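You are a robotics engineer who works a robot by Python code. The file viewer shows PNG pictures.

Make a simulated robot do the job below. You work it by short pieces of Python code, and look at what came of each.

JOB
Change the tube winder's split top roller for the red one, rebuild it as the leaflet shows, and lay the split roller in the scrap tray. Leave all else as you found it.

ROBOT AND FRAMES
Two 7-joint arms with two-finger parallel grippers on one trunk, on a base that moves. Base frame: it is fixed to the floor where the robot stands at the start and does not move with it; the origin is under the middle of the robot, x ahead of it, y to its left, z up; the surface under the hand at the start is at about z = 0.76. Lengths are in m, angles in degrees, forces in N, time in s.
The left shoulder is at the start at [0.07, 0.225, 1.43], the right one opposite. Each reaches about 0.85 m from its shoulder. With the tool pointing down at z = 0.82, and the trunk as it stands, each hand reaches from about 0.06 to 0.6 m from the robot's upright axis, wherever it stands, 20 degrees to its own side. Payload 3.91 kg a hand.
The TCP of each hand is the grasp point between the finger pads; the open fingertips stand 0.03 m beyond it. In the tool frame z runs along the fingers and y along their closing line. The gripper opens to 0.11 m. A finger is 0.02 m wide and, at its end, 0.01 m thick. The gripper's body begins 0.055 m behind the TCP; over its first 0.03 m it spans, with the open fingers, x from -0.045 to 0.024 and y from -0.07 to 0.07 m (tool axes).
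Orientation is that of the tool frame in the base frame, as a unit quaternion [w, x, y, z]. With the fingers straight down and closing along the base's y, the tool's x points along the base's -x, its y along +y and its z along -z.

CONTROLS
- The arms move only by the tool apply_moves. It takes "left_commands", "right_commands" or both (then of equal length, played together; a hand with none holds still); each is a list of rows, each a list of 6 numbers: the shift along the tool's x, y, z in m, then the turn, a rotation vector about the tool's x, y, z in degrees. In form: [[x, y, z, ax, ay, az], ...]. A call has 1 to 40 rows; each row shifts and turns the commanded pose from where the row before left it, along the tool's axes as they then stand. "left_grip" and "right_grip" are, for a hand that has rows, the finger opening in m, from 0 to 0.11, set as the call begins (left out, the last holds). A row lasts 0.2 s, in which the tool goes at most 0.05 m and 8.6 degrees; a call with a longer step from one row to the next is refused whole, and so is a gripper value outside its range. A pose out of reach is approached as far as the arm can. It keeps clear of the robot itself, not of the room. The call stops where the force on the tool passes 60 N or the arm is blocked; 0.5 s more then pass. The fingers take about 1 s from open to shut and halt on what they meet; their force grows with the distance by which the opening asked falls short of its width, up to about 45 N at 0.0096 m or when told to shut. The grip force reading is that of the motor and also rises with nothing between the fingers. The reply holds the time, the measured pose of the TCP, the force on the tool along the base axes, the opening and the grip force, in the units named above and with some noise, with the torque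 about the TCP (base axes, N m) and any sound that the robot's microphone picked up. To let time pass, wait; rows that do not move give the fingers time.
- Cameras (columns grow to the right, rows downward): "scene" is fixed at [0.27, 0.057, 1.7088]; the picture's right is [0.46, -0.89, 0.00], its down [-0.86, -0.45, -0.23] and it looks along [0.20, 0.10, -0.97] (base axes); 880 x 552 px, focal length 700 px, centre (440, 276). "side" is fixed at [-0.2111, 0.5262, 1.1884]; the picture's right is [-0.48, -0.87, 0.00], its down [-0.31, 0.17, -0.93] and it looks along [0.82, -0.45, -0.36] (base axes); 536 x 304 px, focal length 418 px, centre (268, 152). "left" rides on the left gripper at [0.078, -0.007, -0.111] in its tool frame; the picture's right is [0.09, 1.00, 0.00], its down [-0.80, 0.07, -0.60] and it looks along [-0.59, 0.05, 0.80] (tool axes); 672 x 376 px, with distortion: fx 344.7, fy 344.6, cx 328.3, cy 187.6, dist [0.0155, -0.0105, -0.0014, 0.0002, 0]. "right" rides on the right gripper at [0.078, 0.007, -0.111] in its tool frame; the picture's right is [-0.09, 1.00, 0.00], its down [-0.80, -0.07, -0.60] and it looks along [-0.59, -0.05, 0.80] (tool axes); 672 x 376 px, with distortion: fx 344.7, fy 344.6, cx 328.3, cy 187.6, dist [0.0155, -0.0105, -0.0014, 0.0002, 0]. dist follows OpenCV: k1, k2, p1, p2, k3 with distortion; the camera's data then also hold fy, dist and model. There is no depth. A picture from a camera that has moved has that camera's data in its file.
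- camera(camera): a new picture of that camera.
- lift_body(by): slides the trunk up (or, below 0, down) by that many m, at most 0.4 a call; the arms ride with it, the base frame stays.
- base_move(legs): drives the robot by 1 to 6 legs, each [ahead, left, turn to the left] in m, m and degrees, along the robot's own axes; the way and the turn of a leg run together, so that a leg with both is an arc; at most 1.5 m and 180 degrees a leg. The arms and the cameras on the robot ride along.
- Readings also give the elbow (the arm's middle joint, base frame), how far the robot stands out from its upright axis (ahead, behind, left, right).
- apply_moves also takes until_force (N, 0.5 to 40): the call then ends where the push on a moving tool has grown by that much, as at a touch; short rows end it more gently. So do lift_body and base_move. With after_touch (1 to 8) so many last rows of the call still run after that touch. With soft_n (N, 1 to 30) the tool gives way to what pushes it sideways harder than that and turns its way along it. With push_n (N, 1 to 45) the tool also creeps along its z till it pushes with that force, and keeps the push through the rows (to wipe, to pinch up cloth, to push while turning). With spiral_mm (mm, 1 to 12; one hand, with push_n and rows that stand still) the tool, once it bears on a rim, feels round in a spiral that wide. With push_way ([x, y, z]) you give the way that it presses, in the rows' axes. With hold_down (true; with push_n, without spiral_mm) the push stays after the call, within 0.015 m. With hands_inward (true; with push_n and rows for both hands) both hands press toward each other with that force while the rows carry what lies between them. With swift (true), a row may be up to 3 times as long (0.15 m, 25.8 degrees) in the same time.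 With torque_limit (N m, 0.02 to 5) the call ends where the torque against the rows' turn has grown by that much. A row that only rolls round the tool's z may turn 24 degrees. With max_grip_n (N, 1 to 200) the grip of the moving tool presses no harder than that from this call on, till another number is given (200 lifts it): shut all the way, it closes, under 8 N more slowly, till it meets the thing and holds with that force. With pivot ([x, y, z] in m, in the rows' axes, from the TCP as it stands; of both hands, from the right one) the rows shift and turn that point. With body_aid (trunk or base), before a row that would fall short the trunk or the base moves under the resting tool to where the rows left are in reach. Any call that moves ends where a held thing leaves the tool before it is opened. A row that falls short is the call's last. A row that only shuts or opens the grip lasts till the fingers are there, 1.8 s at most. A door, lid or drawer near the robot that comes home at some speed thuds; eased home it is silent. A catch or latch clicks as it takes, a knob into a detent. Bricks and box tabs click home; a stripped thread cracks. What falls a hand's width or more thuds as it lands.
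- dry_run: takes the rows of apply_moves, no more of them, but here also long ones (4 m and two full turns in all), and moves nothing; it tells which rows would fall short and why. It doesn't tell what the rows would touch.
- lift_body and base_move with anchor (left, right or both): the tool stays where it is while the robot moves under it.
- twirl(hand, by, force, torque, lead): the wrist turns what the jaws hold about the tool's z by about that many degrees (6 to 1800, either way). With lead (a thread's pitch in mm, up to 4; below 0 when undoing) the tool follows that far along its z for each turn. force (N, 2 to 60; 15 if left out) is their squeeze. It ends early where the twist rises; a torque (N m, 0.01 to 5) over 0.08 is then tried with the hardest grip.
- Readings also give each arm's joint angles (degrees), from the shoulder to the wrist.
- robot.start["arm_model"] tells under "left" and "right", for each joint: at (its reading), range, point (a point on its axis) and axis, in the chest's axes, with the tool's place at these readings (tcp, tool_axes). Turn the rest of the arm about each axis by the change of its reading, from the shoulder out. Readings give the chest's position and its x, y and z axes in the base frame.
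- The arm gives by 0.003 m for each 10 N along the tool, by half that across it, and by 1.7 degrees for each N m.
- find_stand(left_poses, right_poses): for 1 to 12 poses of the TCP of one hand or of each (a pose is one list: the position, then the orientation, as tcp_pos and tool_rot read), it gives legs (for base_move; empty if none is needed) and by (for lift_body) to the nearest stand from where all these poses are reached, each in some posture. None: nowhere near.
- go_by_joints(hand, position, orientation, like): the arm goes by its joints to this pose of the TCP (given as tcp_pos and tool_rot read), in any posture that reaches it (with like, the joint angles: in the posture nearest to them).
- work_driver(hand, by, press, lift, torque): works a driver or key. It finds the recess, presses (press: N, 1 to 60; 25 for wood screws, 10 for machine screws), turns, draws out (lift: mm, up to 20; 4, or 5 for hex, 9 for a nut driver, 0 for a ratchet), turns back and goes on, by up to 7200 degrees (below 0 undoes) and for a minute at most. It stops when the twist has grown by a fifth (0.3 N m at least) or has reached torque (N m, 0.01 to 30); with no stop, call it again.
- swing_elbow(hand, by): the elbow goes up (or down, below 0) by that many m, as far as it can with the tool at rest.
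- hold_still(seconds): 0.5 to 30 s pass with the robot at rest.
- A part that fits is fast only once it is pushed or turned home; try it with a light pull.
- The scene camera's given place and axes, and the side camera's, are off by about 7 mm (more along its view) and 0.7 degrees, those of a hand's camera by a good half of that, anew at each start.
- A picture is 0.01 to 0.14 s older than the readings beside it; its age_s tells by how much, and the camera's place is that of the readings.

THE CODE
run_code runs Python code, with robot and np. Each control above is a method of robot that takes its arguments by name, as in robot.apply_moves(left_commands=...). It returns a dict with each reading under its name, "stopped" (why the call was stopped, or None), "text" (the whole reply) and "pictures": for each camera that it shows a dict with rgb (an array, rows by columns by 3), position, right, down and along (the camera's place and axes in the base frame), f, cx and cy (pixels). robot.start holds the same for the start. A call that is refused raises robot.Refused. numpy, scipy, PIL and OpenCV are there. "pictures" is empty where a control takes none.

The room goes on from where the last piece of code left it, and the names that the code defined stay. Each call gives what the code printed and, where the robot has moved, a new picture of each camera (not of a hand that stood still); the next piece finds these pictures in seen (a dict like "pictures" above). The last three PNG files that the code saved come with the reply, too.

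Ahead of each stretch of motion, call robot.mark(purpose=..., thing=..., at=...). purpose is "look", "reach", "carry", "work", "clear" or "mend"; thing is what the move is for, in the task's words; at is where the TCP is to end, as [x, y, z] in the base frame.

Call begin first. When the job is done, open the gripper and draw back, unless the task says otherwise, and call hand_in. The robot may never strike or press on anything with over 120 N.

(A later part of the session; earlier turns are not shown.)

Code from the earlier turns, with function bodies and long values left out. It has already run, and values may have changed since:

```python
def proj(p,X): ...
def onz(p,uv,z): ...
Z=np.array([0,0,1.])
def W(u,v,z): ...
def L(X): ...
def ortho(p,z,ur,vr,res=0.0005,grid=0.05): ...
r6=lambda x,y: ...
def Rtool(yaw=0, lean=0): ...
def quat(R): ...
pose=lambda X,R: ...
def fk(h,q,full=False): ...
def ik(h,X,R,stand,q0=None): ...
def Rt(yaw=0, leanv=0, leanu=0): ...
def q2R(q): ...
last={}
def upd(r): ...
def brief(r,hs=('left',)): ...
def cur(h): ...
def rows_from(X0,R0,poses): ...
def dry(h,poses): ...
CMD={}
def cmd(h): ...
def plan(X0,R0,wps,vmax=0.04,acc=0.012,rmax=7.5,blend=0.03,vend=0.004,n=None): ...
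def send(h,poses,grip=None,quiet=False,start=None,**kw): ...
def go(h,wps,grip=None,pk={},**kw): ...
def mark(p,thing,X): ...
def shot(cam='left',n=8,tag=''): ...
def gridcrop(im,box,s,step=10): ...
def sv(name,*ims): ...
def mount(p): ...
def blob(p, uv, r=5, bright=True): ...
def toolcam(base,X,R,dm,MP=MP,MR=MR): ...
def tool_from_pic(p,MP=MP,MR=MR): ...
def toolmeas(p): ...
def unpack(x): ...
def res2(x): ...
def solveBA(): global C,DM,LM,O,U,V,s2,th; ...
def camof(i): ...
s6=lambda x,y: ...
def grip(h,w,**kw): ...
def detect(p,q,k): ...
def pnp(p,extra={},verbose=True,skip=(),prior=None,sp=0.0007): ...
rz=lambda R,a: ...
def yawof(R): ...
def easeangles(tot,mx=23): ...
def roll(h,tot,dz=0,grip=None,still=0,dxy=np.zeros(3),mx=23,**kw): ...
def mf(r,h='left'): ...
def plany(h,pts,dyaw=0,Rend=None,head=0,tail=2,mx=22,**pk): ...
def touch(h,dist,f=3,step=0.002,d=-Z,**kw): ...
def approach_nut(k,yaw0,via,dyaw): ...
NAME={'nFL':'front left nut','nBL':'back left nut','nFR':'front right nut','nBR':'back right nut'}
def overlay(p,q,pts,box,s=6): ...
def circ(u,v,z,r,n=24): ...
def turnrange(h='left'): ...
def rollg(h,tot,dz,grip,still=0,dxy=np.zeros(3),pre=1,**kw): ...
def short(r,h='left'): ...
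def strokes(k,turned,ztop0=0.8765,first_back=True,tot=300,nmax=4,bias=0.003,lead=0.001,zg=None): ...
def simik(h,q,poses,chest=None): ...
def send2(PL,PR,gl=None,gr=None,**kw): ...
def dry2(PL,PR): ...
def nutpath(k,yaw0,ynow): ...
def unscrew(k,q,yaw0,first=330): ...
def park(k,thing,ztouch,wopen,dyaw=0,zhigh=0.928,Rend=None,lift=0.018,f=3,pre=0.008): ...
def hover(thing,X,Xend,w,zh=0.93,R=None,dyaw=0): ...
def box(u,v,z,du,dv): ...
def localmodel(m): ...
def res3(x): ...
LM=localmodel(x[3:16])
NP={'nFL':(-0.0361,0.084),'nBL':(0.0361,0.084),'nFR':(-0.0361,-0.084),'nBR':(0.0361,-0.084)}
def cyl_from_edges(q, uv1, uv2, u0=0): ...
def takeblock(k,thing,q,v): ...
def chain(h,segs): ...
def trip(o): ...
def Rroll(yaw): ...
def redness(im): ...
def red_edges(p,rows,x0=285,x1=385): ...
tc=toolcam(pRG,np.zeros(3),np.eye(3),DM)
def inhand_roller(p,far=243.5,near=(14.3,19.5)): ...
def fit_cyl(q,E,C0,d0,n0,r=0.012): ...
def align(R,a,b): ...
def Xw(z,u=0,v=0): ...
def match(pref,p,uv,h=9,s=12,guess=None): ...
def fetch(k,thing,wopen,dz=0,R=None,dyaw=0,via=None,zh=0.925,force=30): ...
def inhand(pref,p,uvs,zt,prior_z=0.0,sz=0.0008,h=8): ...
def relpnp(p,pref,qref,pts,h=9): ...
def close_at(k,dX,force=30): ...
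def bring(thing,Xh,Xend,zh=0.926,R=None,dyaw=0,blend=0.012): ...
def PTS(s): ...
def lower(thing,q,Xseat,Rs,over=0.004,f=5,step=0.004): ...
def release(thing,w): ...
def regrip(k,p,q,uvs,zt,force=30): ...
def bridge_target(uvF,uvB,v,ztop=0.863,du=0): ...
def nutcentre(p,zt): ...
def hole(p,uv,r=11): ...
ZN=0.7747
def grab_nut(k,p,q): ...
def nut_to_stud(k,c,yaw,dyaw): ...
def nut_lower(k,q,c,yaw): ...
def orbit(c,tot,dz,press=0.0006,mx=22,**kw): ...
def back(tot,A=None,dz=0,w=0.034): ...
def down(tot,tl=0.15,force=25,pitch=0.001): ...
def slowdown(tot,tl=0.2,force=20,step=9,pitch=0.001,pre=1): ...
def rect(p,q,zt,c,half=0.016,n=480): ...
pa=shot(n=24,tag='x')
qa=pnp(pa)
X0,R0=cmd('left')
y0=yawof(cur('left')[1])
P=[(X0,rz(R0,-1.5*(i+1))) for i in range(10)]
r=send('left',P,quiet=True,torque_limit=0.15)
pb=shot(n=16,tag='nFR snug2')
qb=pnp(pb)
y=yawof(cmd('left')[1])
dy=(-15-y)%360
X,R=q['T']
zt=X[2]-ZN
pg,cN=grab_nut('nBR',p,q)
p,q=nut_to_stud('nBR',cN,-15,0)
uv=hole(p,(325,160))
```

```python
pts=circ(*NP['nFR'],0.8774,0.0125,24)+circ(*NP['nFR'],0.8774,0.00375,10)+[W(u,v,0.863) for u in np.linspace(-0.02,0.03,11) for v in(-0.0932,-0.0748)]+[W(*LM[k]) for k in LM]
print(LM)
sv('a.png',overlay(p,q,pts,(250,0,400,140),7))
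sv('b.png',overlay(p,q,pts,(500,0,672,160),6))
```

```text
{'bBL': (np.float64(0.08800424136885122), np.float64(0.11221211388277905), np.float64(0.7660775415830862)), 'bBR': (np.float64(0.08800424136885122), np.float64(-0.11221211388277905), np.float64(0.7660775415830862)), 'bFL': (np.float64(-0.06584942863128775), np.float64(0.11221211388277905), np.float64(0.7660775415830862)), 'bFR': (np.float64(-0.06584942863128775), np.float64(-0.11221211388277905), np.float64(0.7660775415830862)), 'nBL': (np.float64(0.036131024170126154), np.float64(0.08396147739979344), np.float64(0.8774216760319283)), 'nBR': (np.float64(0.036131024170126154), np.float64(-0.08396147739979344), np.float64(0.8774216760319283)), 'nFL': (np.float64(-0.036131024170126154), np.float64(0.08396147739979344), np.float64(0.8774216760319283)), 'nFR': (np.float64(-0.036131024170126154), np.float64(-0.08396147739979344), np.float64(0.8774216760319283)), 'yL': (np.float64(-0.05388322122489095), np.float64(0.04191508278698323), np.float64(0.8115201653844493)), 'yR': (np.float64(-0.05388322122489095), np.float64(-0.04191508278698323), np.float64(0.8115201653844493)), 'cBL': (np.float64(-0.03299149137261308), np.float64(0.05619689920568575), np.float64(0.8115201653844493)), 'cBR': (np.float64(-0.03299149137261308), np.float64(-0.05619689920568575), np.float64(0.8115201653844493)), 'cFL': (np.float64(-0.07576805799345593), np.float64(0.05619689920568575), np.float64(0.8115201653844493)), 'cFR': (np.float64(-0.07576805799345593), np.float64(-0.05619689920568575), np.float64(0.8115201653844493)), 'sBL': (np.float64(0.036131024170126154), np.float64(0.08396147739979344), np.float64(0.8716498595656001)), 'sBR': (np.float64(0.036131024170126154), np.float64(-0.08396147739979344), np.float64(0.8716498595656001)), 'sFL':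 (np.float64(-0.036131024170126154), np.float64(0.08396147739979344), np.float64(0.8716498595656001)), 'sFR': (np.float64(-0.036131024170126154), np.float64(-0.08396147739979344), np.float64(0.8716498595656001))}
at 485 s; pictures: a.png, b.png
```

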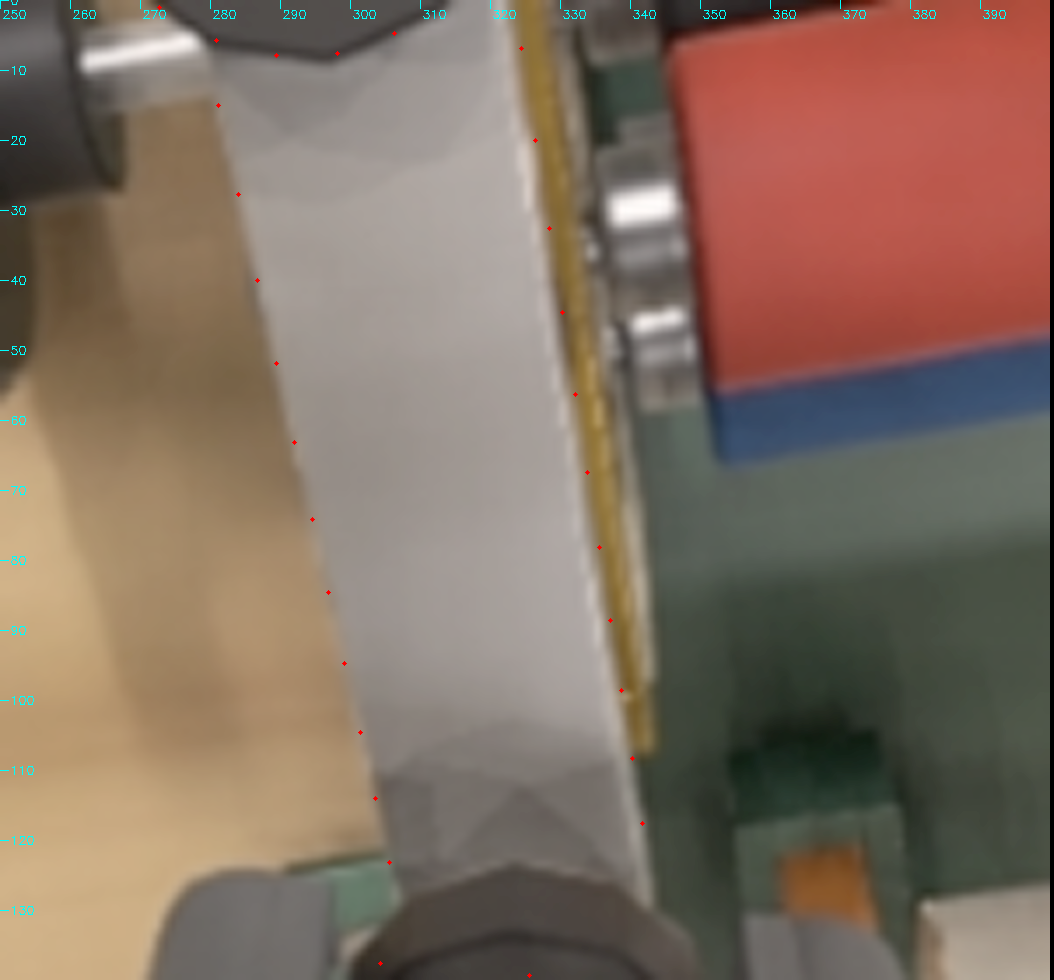

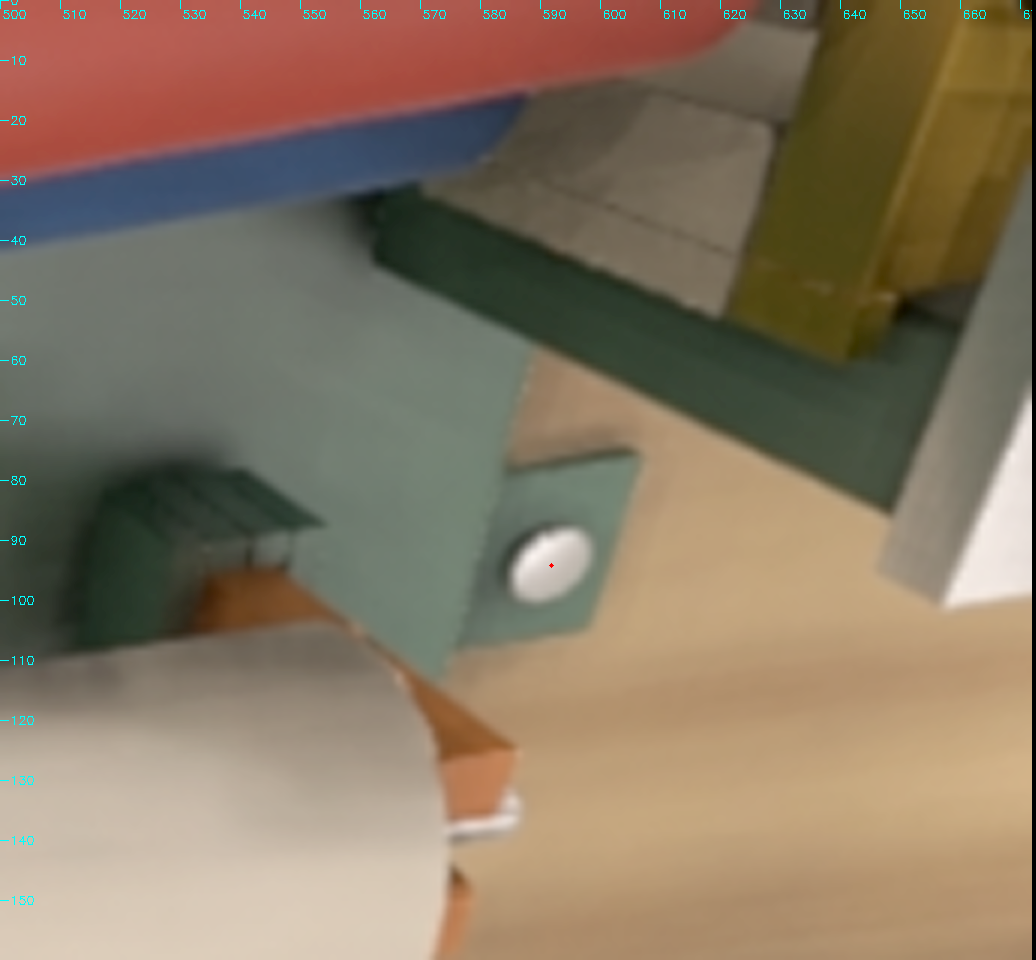

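```python
cN=np.array([-0.0003,0.0001,0.0192])
r,p,q=nut_lower('nBR',q,cN,-15)
uv=hole(p,(325,160)); print(uv, onz(tc,[uv],cN[2])[0],cN)
sv('a.png',overlay(p,q,circ(*NP['nBR'],0.8814,0.0125,24),(270,90,380,200),7))
```

```text
t 486.7 [ 0.0371 -0.0836  0.9019] F [ 0.8  0.9 -0.8] M [-0.03, -0.01, -0.01] w 0.0246 q [53.8, 15.6, -89.3, 79.6, -72.8, -32.4, 144.8] stopped in row 7 (left hand): the force on the tool changed by as much as was asked; the commanded pose now lies on the row's line, as far along as the tool got []
pnp [ 0.0365 -0.0837  0.9013] d mm [-0.6 -0.1 -0.4] rot [-0.06  0.04  0.06] ['bBL'] res px [-0.1 -0.2] | true-cmd mm [ 0.9  0.3 -0.6] [0.01 0.   0.19]
z above seat mm 0.7
nut top now [ 0.0369 -0.0836  0.8821]
[325.3778 159.9286] [-0.0005  0.0003  0.0192] [-0.0003  0.0001  0.0192]
at 487 s; pictures: scene, left, side, a.png
```

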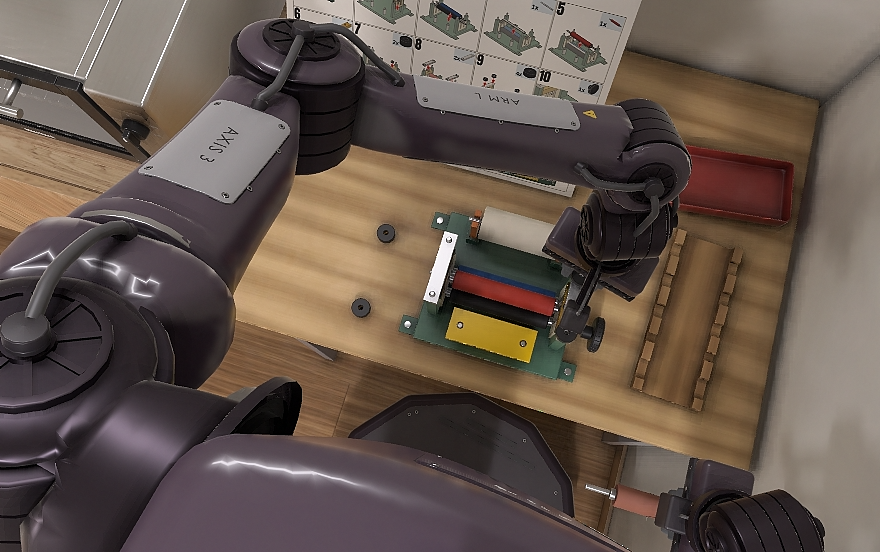

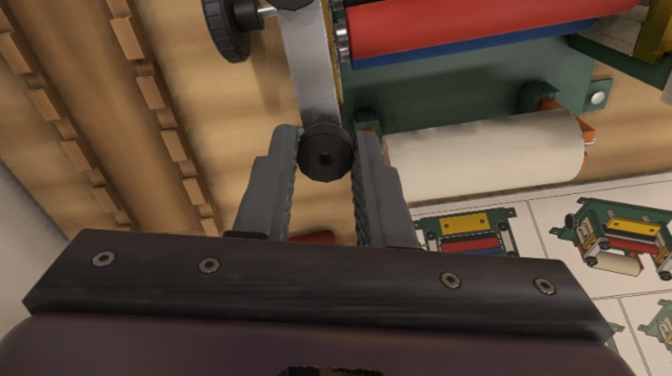

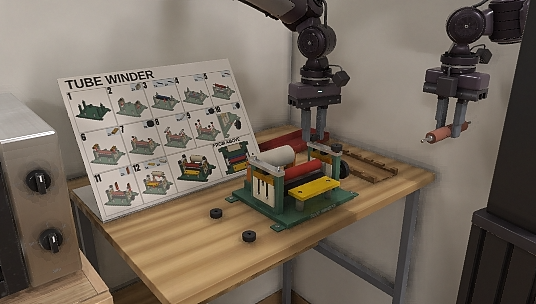

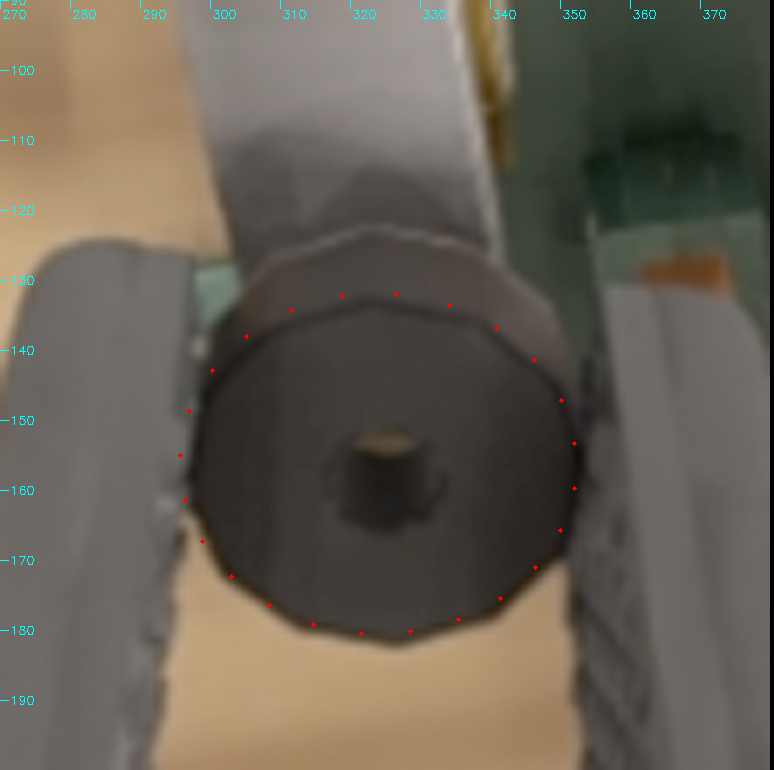

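```python
print(turnrange())
CMD['left']=(q['T'][0]+(W(*NP['nBR'],0)-(q['T'][0]+q['T'][1]@cN))*np.array([0.4,0.4,0]),q['T'][1])
X,R=q['T']; z0=(X+R@cN)[2]
mark('work','back right nut',W(*NP['nBR'],0.896))
X0,R0=q['T']; Xc=CMD['left'][0]; CMD['left']=q['T']
def orbit(c,tot,dz,press=0.0006,mx=22,shift=np.zeros(3),**kw):
    X0,R0=cmd('left'); c2=np.array([c[0],c[1],0]); A=X0+R0@c2; a=easeangles(tot,mx)
    P=[]
    for i,b in enumerate(a):
        R=rz(R0,b); f=min(1,(i+1)/2); P.append((A+shift*f-R@c2+Z*(dz*b/tot-press*f),R))
    return send('left',P,quiet=True,swift=True,**kw)
r=orbit(cN,-315,-0.00088,press=0.0008,shift=Xc-X0,torque_limit=0.15); short(r)
p=shot(tag='nBR stroke1'); q=pnp(p); X,R=q['T']; print(L(X+R@cN),yawof(R),'sank',(z0-(X+R@cN)[2])*1e3, turnrange())
uv=hole(p,(325,160)); print(uv, onz(tc,[uv],cN[2])[0],cN)
```

```text
(350.0, 40.0)
  t 490.5 [ 0.0371 -0.0839  0.8995] F [-0.9  2.   3.1] M [0.13, 0.05, 0.02] w 0.0245 q [81.9, 3.3, -131.0, 84.8, -48.4, -4.8, -146.8]  []
pnp [ 0.0359 -0.0845  0.9   ] d mm [-0.2 -0.5 -0.2] rot [-0.04 -0.01  0.03] ['bBR', 'yL'] res px [-0.  -0.  -0.  -0.1] | true-cmd mm [-0.5 -0.5  0.3] [ 0.37 -0.06 -0.66]
[ 0.0361 -0.0842  0.8808] 29.530350819862598 sank 1.335941168530308 (30.0, 360.0)
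[325.04   159.6111] [-0.0003  0.0001  0.0192] [-0.0003  0.0001  0.0192]
at 490 s; pictures: scene, left, side
```

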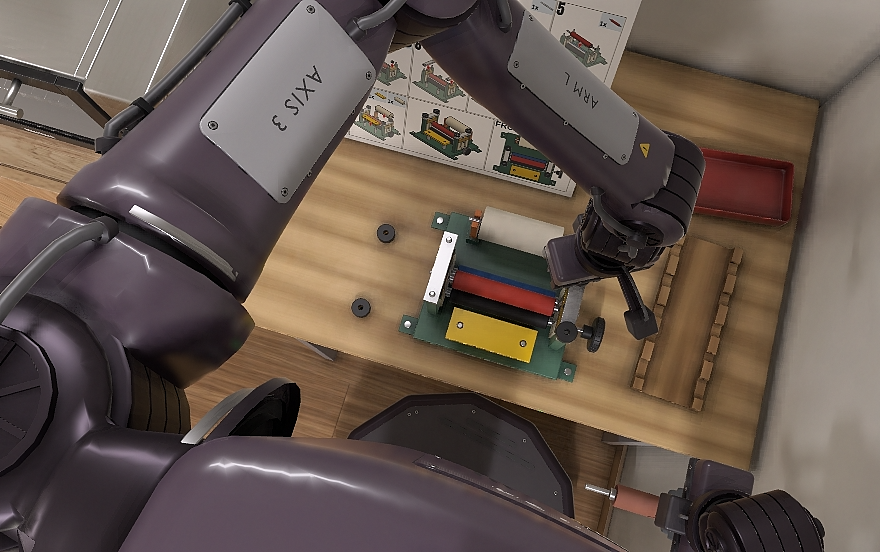

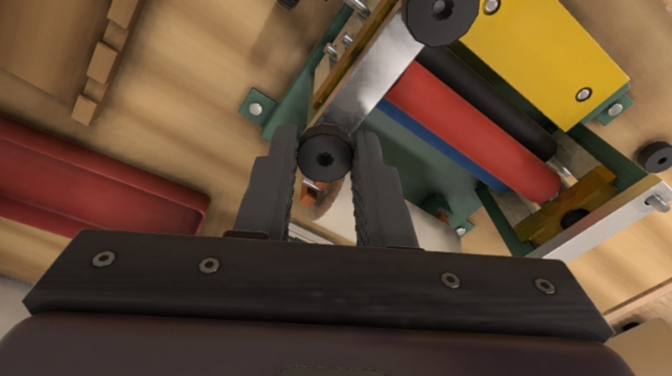

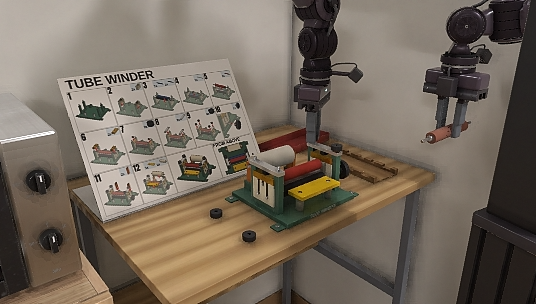

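```python
def final(fast,slow=87,tl=0.3,force=30,st=3):
    X0,R0=cmd('left'); y0=yawof(R0)
    n=max(1,int(round((fast-7-15-14-8)/21)))
    w=[7,15]+[(fast-44)/n]*n+[14,8]; assert max(w)<=24
    w+=[st]*min(39-len(w),int(slow/st)); a=-np.cumsum(w)
    P=[(X0,R0)]+[(X0+Z*0.001*b/360,rz(R0,b)) for b in a]
    r=send('left',P,0.0,quiet=True,max_grip_n=force,torque_limit=tl); short(r); y=yawof(cur('left')[1]); print('     yaw',round(y,1),'turned',round((y0-y)%360,1),'of',round(-a[-1])); return r
CMD['left']=q['T'][0],rz(Rt(0),30)
r=back(315,W(*NP['nBR'],0),dz=0.0004); short(r)
r=down(315)
if not r['stopped']:
    r=back(315); short(r); r=down(315)
if not r['stopped']:
    r=back(315,dz=0.0004); short(r); r=down(315)
if not r['stopped']:
    r=back(300,dz=0.0004); short(r); r=final(165)
p=shot(tag='nBR final'); q=pnp(p); X,R=q['T']; print(L(X),yawof(R))
sv('a.png',overlay(p,q,circ(*NP['nBR'],0.8774,0.0125,24),(270,90,380,200),7))
```

```text
t 495.1 [ 0.0357 -0.0833  0.8989] F [-0.2  0.6 -0.1] M [0.06, 0.03, -0.02] w 0.0346 q [44.9, 14.9, -76.5, 77.1, -77.6, -41.8, 137.8]  []
  t 500.0 [ 0.0365 -0.0839  0.897 ] F [-1.2  0.  -0.1] M [0.03, -0.1, 0.0] w 0.0232 q [80.9, 3.9, -130.2, 84.2, -48.8, -5.2, -147.7]  []
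     yaw 29.8
  t 504.3 [ 0.0371 -0.0835  0.8971] F [-0.6 -0.7  1.2] M [0.02, -0.04, 0.01] w 0.0342 q [42.0, 14.5, -72.0, 76.6, -79.1, -45.0, 135.7]  []
  t 508.8 [ 0.0361 -0.0831  0.8958] F [-1.6 -0.7  0.7] M [-0.03, -0.05, -0.06] w 0.0233 q [80.5, 4.9, -128.9, 84.7, -49.7, -6.2, -148.4]  []
     yaw 29.8
  t 513.1 [ 0.0365 -0.0833  0.8958] F [0.  0.3 0.8] M [0.0, 0.0, 0.0] w 0.0346 q [38.2, 13.4, -66.3, 75.5, -80.8, -49.7, 132.8]  []
  t 517.5 [ 0.0367 -0.0841  0.8955] F [1.8 1.1 0.6] M [-0.04, -0.07, 0.04] w 0.0233 q [80.7, 4.3, -129.8, 84.4, -49.0, -5.8, -148.0]  []
     yaw 29.8
  t 521.7 [ 0.0365 -0.0841  0.8957] F [-0.9 -0.3  0.2] M [-0.02, 0.0, 0.0] w 0.0341 q [37.7, 13.4, -65.8, 75.5, -80.6, -50.0, 117.4]  []
  t 530.1 [ 0.0368 -0.0841  0.8933] F [ 1.2  0.4 -0.1] M [0.09, -0.11, -0.07] w 0.0248 q [66.9, 11.8, -109.6, 80.6, -62.6, -18.7, -74.3] stopped in row 28 (left hand): the torque grew by the amount asked; the commanded pose is now the measured one []
     yaw 116.3 turned 213.7 of 252
pnp [ 0.0367 -0.0843  0.894 ] d mm [ 0.4  0.1 -0.2] rot [ 0.01 -0.04  0.  ] ['bFR'] res px [-0.1 -0.1] | true-cmd mm [-0.1 -0.2  0.7] [ 0.02 -0.02  0.11]
[ 0.0367 -0.0843  0.894 ] 116.45314374074181
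at 530 s; pictures: scene, left, side, a.png
```

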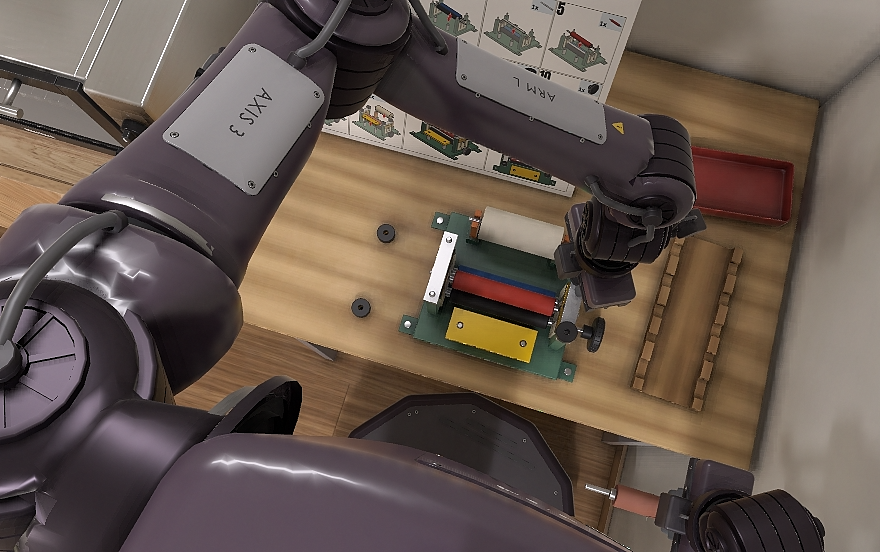

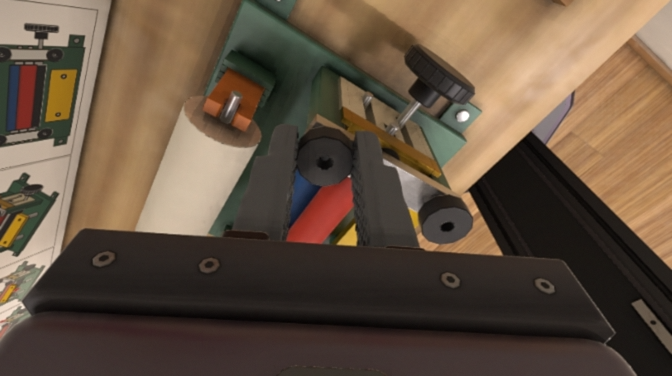

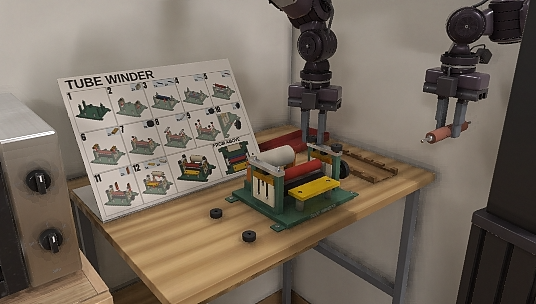

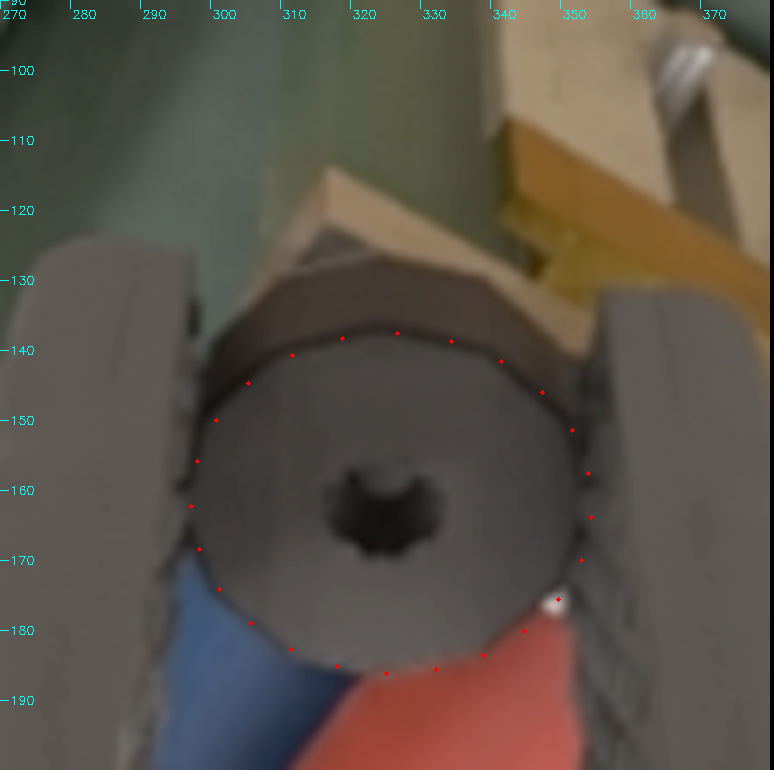

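```python
p,q=release('back right nut',0.036)
y=yawof(cmd('left')[1]); dy=(15-y)%360; print(y,dy)
p,q=fetch('nBL',NAME['nBL'],0.038,dz=0.0015,zh=0.922,R=Rt(15),dyaw=dy)
X,R=q['T']; zt=X[2]-ZN
uv=hole(p,proj(tc,[(0.001,0,zt)])[0]); uv=hole(p,uv); print(onz(tc,[uv],zt)[0],uv)
sv('a.png',overlay(p,q,[W(0,0,0.8)],(250,80,410,220),6))
```

```text
t 530.9 [ 0.0355 -0.0841  0.8953] F [ 1.2   0.13 -0.9 ] M [-0.02, 0.03, -0.03] w 0.0356 q [66.8, 11.8, -109.5, 80.6, -62.7, -18.7, -73.9]  []
pnp [ 0.0357 -0.0848  0.8949] d mm [ 0.8 -0.2 -0.5] rot [ 0.01 -0.07  0.02] ['bFR'] res px [-0.1 -0.2] | true-cmd mm [-1.1 -0.7  1.6] [0.08 0.04 0.59]
116.93254860470375 258.06745139529625
  t 536.7 [0.0493 0.1774 0.794 ] F [ 0.1  0.  -0.3] M [0.01, 0.0, -0.01] w 0.0376 q [30.3, 48.7, -76.1, 80.0, -46.9, -28.0, 130.6]  []
pnp [0.0483 0.1777 0.7941] d mm [-0.8  0.2 -0.7] rot [ 0.02  0.03 -0.02] ['bBL'] res px [ 0.1 -0.1] | true-cmd mm [ 1.2 -0.9 -0.6] [-0.36  0.04 -0.22]
[0.0015 0.0014 0.0194] [328.4039 156.0888]
at 537 s; pictures: scene, left, side, a.png
```

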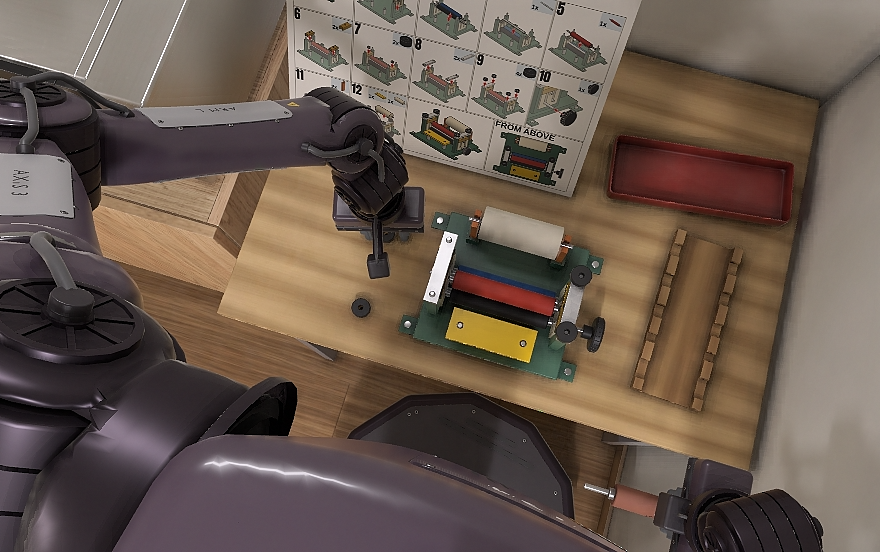

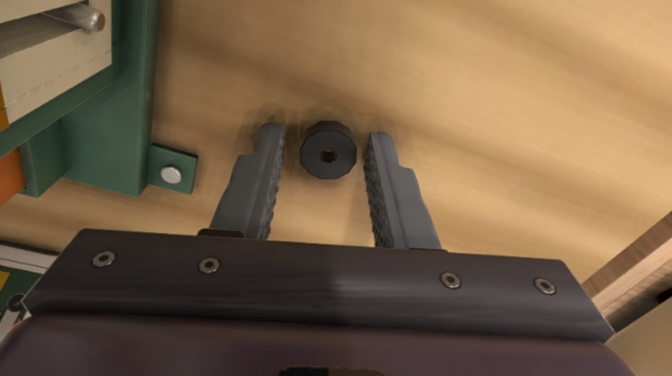

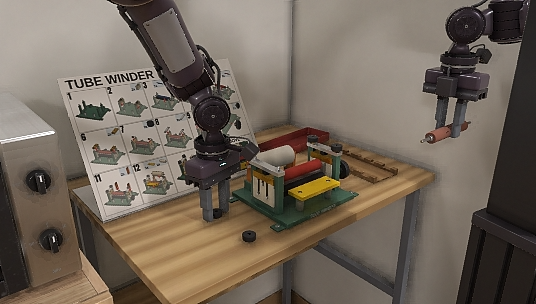

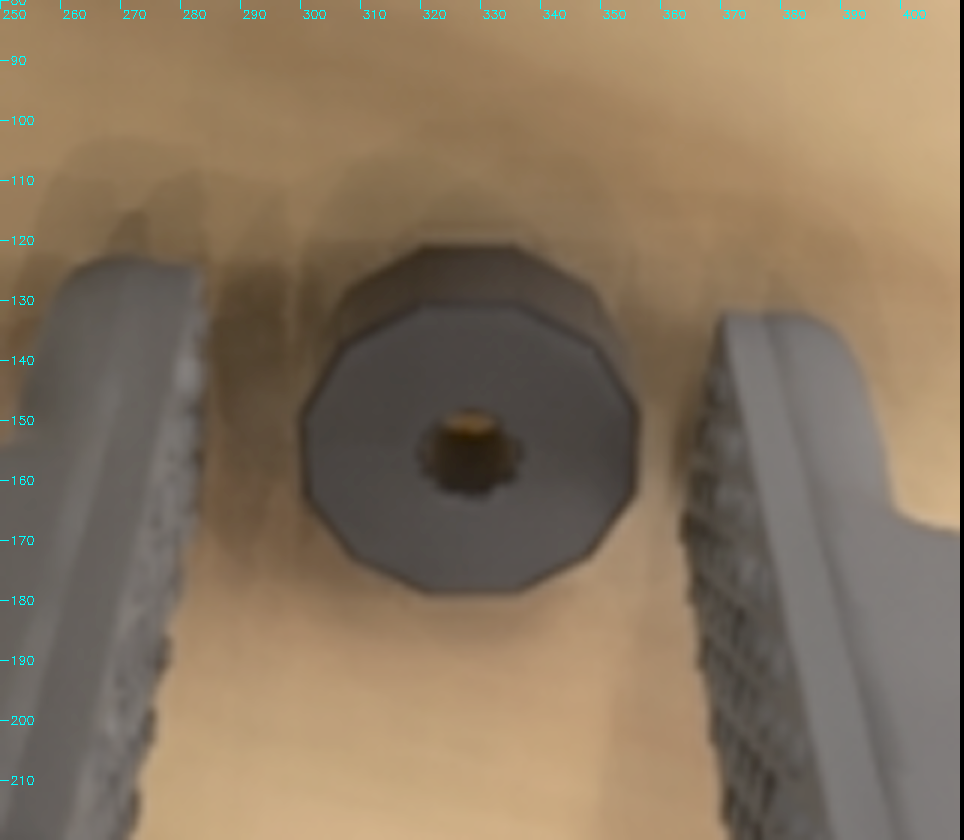

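```python
pg,cN=grab_nut('nBL',p,q)
assert 0.021<last['left_grip_width']<0.027
p,q=nut_to_stud('nBL',cN,15,0)
uv=hole(p,(325,160)); print(uv, onz(tc,[uv],cN[2])[0],cN)
pts=circ(*NP['nFL'],0.8716,0.003,10)+circ(*NP['nBL'],0.8716,0.003,10)+[W(u,v,0.863) for u in np.linspace(-0.04,0.03,15) for v in(0.0932,0.0748)]+[W(*LM[k]) for k in LM]
sv('a.png',overlay(p,q,pts,(270,0,420,190),5))
```

```text
nut at [0.0015 0.0014 0.0194] [328.4039 156.0888]
  t 538.7 [0.0478 0.1802 0.7923] F [-0.03  0.22 -0.2 ] M [0.02, -0.03, 0.0] w 0.0237 q [29.9, 48.9, -76.1, 80.1, -46.6, -28.0, 130.4]  []
pnp [0.0463 0.1791 0.7927] d mm [-0.6 -0.5 -0.4] rot [ 0.    0.02 -0.03] ['bBL'] res px [-0.  -0.1] | true-cmd mm [-0.4  0.4  0.2] [-0.01 -0.01 -0.02]
in hand [ 0.0001 -0.      0.018 ] [324.8554 160.2489]
  t 541.5 [0.0363 0.0839 0.9073] F [ 1.  -0.1 -0.3] M [-0.01, 0.03, 0.0] w 0.0237 q [37.5, 45.2, -71.3, 99.5, -72.4, -37.8, 157.9]  []
pnp [0.0361 0.0839 0.9074] d mm [ 0.   0.2 -0.1] rot [0.02 0.   0.01] ['bBR'] res px [0. 0.] | true-cmd mm [-0.1 -0.2 -1.2] [ 0.32 -0.26 -0.1 ]
nut off stud mm [ 0.  -0.1  3.3]
[325.1442 160.0655] [0.0002 0.0001 0.018 ] [ 0.0001 -0.      0.018 ]
at 541 s; pictures: scene, left, side, a.png
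```

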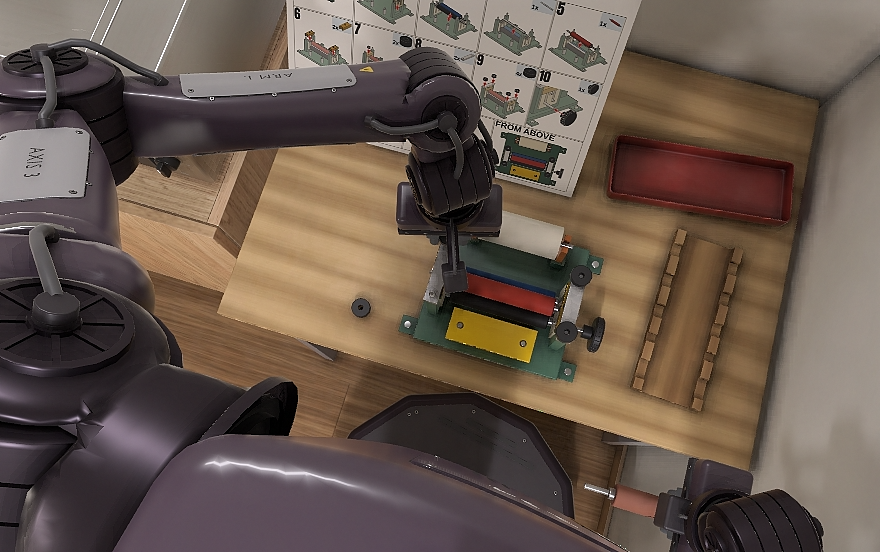

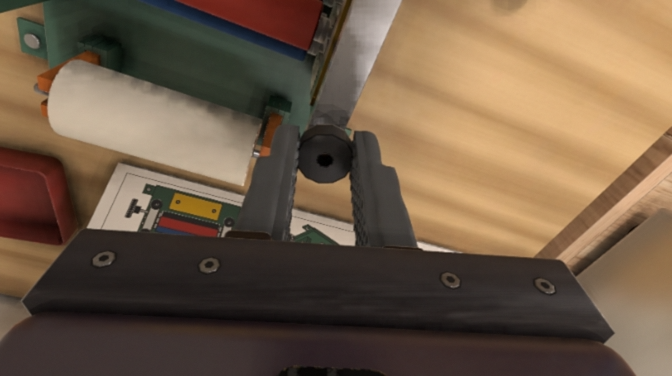

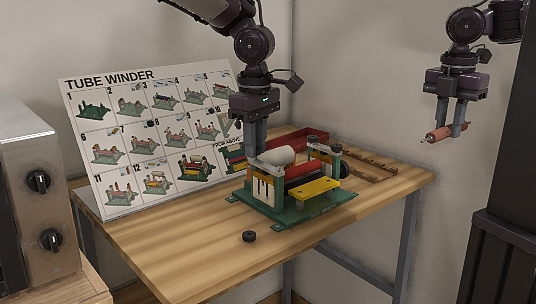

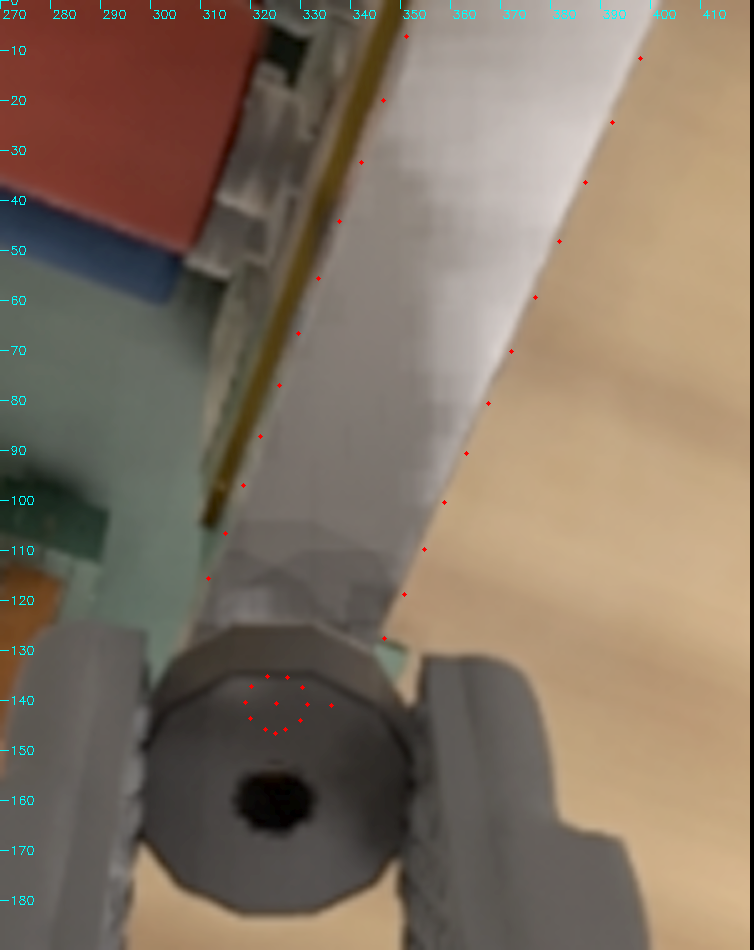

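```python
def start_nut(k,q,c,yaw):
    r,p,q=nut_lower(k,q,c,yaw); X,R=q['T']; z0=(X+R@c)[2]
    uv=hole(p,(325,160)); c2=onz(tc,[uv],c[2])[0]; print(uv,c2,c,turnrange())
    assert r['stopped'] and 0.8802<z0<0.8830 and np.linalg.norm(c2-c)<0.001 and turnrange()[0]>=330
    CMD['left']=q['T']; sh=(W(*NP[k],0)-(X+R@c))*np.array([0.4,0.4,0])
    mark('work',NAME[k],W(*NP[k],0.896))
    r=orbit(c,-315,-0.00088,press=0.0007,shift=sh,torque_limit=0.15); short(r)
    p=shot(tag=k+' stroke1'); q=pnp(p); X,R=q['T']; print(L(X+R@c),yawof(R),'sank',(z0-(X+R@c)[2])*1e3, turnrange())
    uv=hole(p,(325,160)); print(uv, onz(tc,[uv],c[2])[0],c)
    return r,p,q
r,p,q=start_nut('nBL',q,cN,15)
```

```text
t 543.1 [0.037  0.0843 0.8996] F [ 0.5  0.9 -1.4] M [0.01, 0.04, -0.02] w 0.0237 q [37.0, 44.7, -71.3, 98.0, -71.3, -37.4, 156.9] stopped in row 6 (left hand): the force on the tool changed by as much as was asked; the commanded pose now lies on the row's line, as far along as the tool got []
pnp [0.0363 0.084  0.8999] d mm [0.1 0.  0. ] rot [ 0.   -0.01  0.02] ['bBR'] res px [-0.  0.] | true-cmd mm [ 0.1 -0.   0.3] [0.05 0.29 0.38]
z above seat mm 0.5
nut top now [0.0361 0.084  0.8819]
[325.1752 159.9513] [0.0003 0.0001 0.018 ] [ 0.0001 -0.      0.018 ] (360.0, 20.0)
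  t 546.8 [0.0361 0.085  0.8988] F [-1.2  0.7  4.2] M [0.01, 0.04, 0.02] w 0.0237 q [77.7, 38.1, -126.5, 101.6, -47.8, -17.3, -139.1]  []
pnp [0.0365 0.0843 0.8991] d mm [0. 0. 0.] rot [0. 0. 0.] [] res px [] | true-cmd mm [0.3 0.3 0.7] [ 0.01  0.07 -0.13]
[0.0364 0.0842 0.8811] 60.25432837298541 sank 0.851362799172084 (40.0, 340.0)
[325.0751 160.2457] [0.0001 0.0001 0.018 ] [ 0.0001 -0.      0.018 ]
at 547 s; pictures: scene, left, side
```

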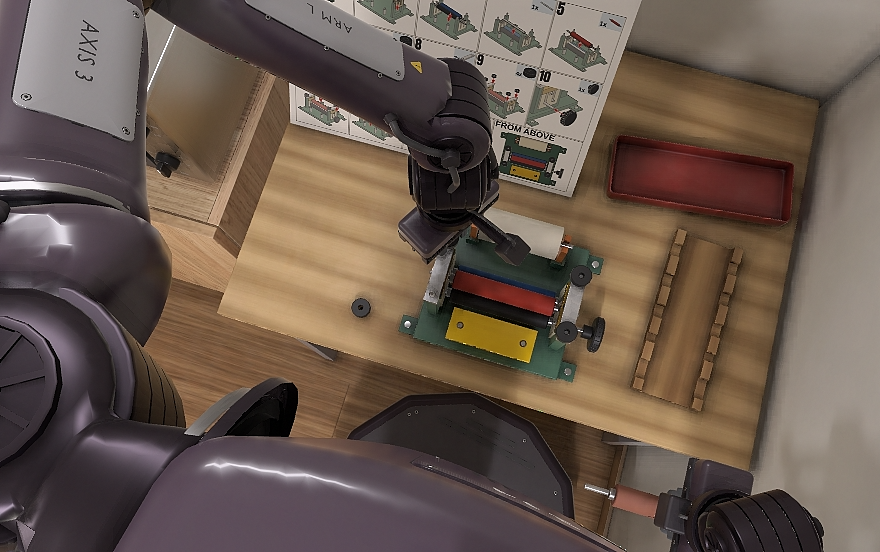

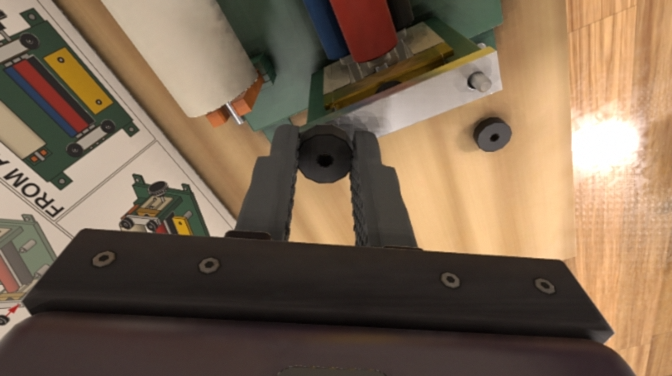

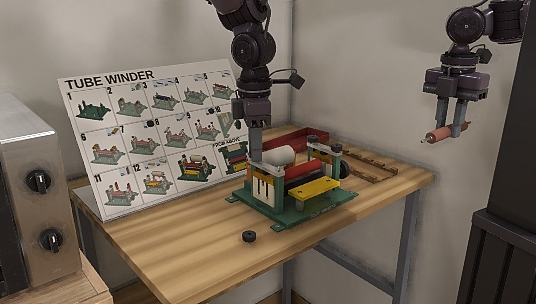

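```python
def run_down(k,q,yaw):
    mark('work',NAME[k],W(*NP[k],0.896))
    CMD['left']=q['T'][0],rz(Rt(0),yaw-315)
    r=back(315,W(*NP[k],0),dz=0.001); short(r)
    r=down(315)
    if not r['stopped']:
        r=back(315,dz=0.0005); short(r); r=down(315)
    if not r['stopped']:
        r=back(315,dz=0.0005); short(r); r=down(315)
    if not r['stopped']:
        r=back(270,dz=0.0004); short(r); r=final(170)
    p=shot(tag=k+' final'); q=pnp(p); X,R=q['T']; print(L(X),yawof(R))
    sv('a.png',overlay(p,q,circ(*NP[k],0.8774,0.0125,24),(270,90,380,200),7))
    return r,p,q
r,p,q=run_down('nBL',q,15)
```

```text
t 552.1 [0.0362 0.0852 0.8985] F [-0.3 -0.1 -0.6] M [0.04, 0.04, -0.01] w 0.0343 q [35.8, 44.9, -70.1, 97.9, -70.7, -37.8, 155.5]  []
  t 556.5 [0.0368 0.0841 0.8979] F [0.  0.2 0.1] M [0.1, 0.05, 0.02] w 0.0232 q [77.1, 38.5, -125.9, 101.5, -47.8, -17.7, -139.4]  []
     yaw 60.4
  t 560.5 [0.0369 0.0846 0.897 ] F [ 1.1 -0.3  0.1] M [0.02, -0.01, -0.02] w 0.0338 q [35.1, 45.0, -69.4, 97.9, -70.5, -38.2, 155.1]  []
  t 565.1 [0.0364 0.0846 0.8958] F [ 0.8 -1.5  1.9] M [0.0, -0.04, 0.03] w 0.0229 q [76.9, 38.2, -126.0, 101.2, -47.7, -17.7, -139.4]  []
     yaw 60.3
  t 569.3 [0.0361 0.0857 0.8956] F [0.2 0.5 0.5] M [-0.01, 0.03, -0.02] w 0.0342 q [35.0, 44.9, -69.5, 97.8, -70.3, -38.3, 154.9]  []
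  t 573.9 [0.0365 0.084  0.8955] F [ 0.4 -2.8  0.3] M [0.03, -0.06, 0.04] w 0.0232 q [77.3, 38.1, -126.5, 101.2, -47.4, -17.4, -139.3]  []
     yaw 60.3
  t 577.7 [0.0362 0.0852 0.8954] F [-0.1 -0.3 -0.6] M [0.02, -0.04, 0.0] w 0.0343 q [40.1, 45.4, -76.4, 97.6, -67.9, -35.4, 111.8]  []
  t 584.6 [0.0351 0.0859 0.8939] F [-0.5  0.  -0.2] M [0.0, -0.04, -0.07] w 0.023 q [67.6, 42.7, -113.1, 100.4, -53.9, -22.5, -81.7] stopped in row 24 (left hand): the torque grew by the amount asked; the commanded pose is now the measured one []
     yaw 123.7 turned 206.3 of 257
pnp [0.0359 0.0843 0.894 ] d mm [ 0.3 -0.7 -0.5] rot [-0.02 -0.02  0.07] ['bBL', 'yL', 'yR'] res px [ 0.1  0.  -0.1 -0.1  0.  -0.1] | true-cmd mm [ 0.7 -1.7  0.1] [-0.08  0.    0.03]
[0.0359 0.0843 0.894 ] 123.70529496423872
at 585 s; pictures: scene, left, side, a.png
```

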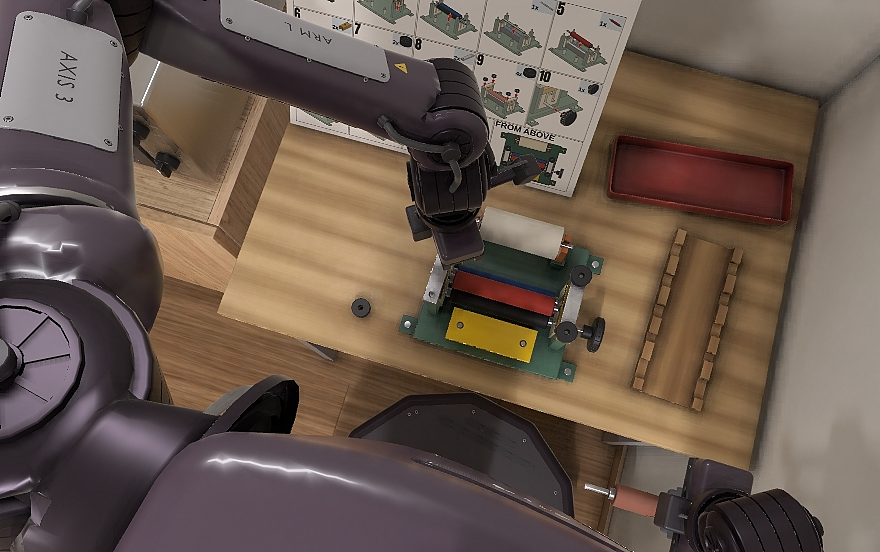

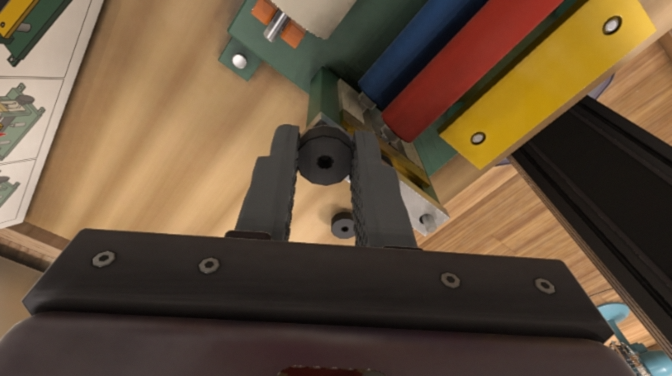

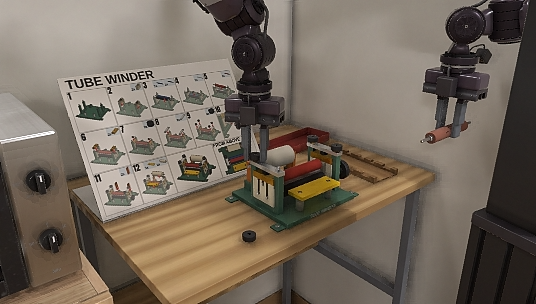

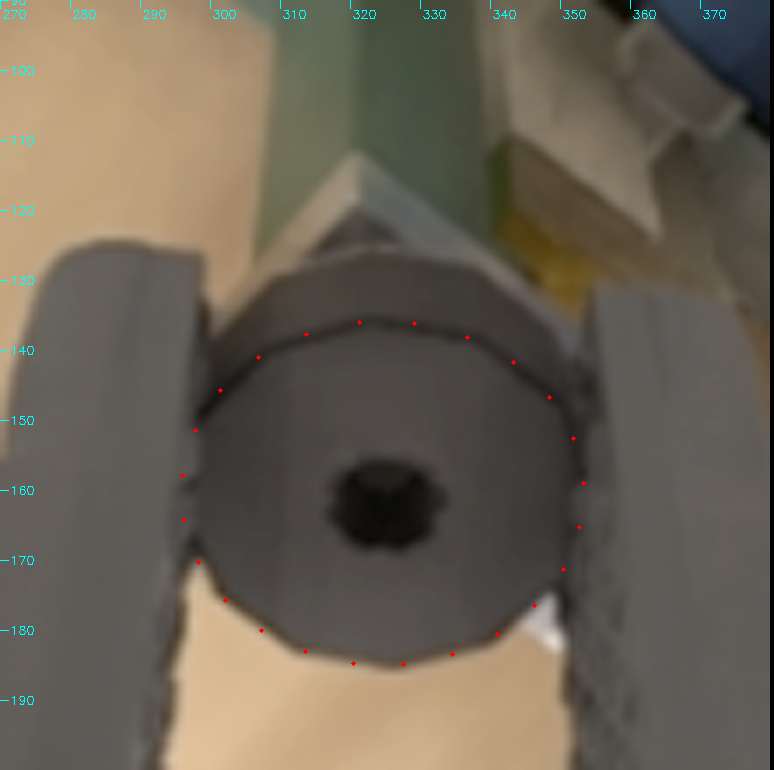

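```python
p,q=release('back left nut',0.036)
y=yawof(cmd('left')[1]); dy=(0-y)%360; print(y,dy)
p,q=fetch('nFL',NAME['nFL'],0.038,dz=0.0035,zh=0.922,R=Rt(0),dyaw=dy)
X,R=q['T']; zt=X[2]-ZN
uv=hole(p,proj(tc,[(0.001,0,zt)])[0]); uv=hole(p,uv); print(onz(tc,[uv],zt)[0],uv)
sv('a.png',overlay(p,q,[W(0,0,0.8)],(250,80,410,220),6))
```

```text
t 585.4 [0.0349 0.0855 0.8943] F [ 0.19  0.1  -0.69] M [-0.03, -0.03, 0.01] w 0.0361 q [67.6, 42.6, -113.1, 100.4, -53.9, -22.4, -81.7]  []
pnp [0.0357 0.0837 0.8944] d mm [ 0.3 -0.8 -0.4] rot [ 0.   -0.03  0.07] ['bBL', 'yL', 'yR'] res px [ 0.   0.   0.1 -0.1 -0.1 -0.1] | true-cmd mm [ 0.6 -2.2  0.5] [-0.11  0.08  0.05]
123.72902220196534 236.27097779803466
  t 590.3 [-0.0616  0.1809  0.7941] F [-0.5 -1.1  0. ] M [-0.01, 0.05, -0.01] w 0.0383 q [28.7, 56.8, -91.5, 96.6, -33.8, -34.2, 122.4]  []
pnp [-0.0621  0.1805  0.7945] d mm [-0.5 -1.   0.1] rot [-0.02  0.   -0.01] ['bFL'] res px [-0.1 -0.1] | true-cmd mm [0.4 1.  0.3] [-0.06  0.02 -0.11]
[ 0.0015 -0.0014  0.0198] [322.0994 155.2763]
at 590 s; pictures: scene, left, side, a.png
```

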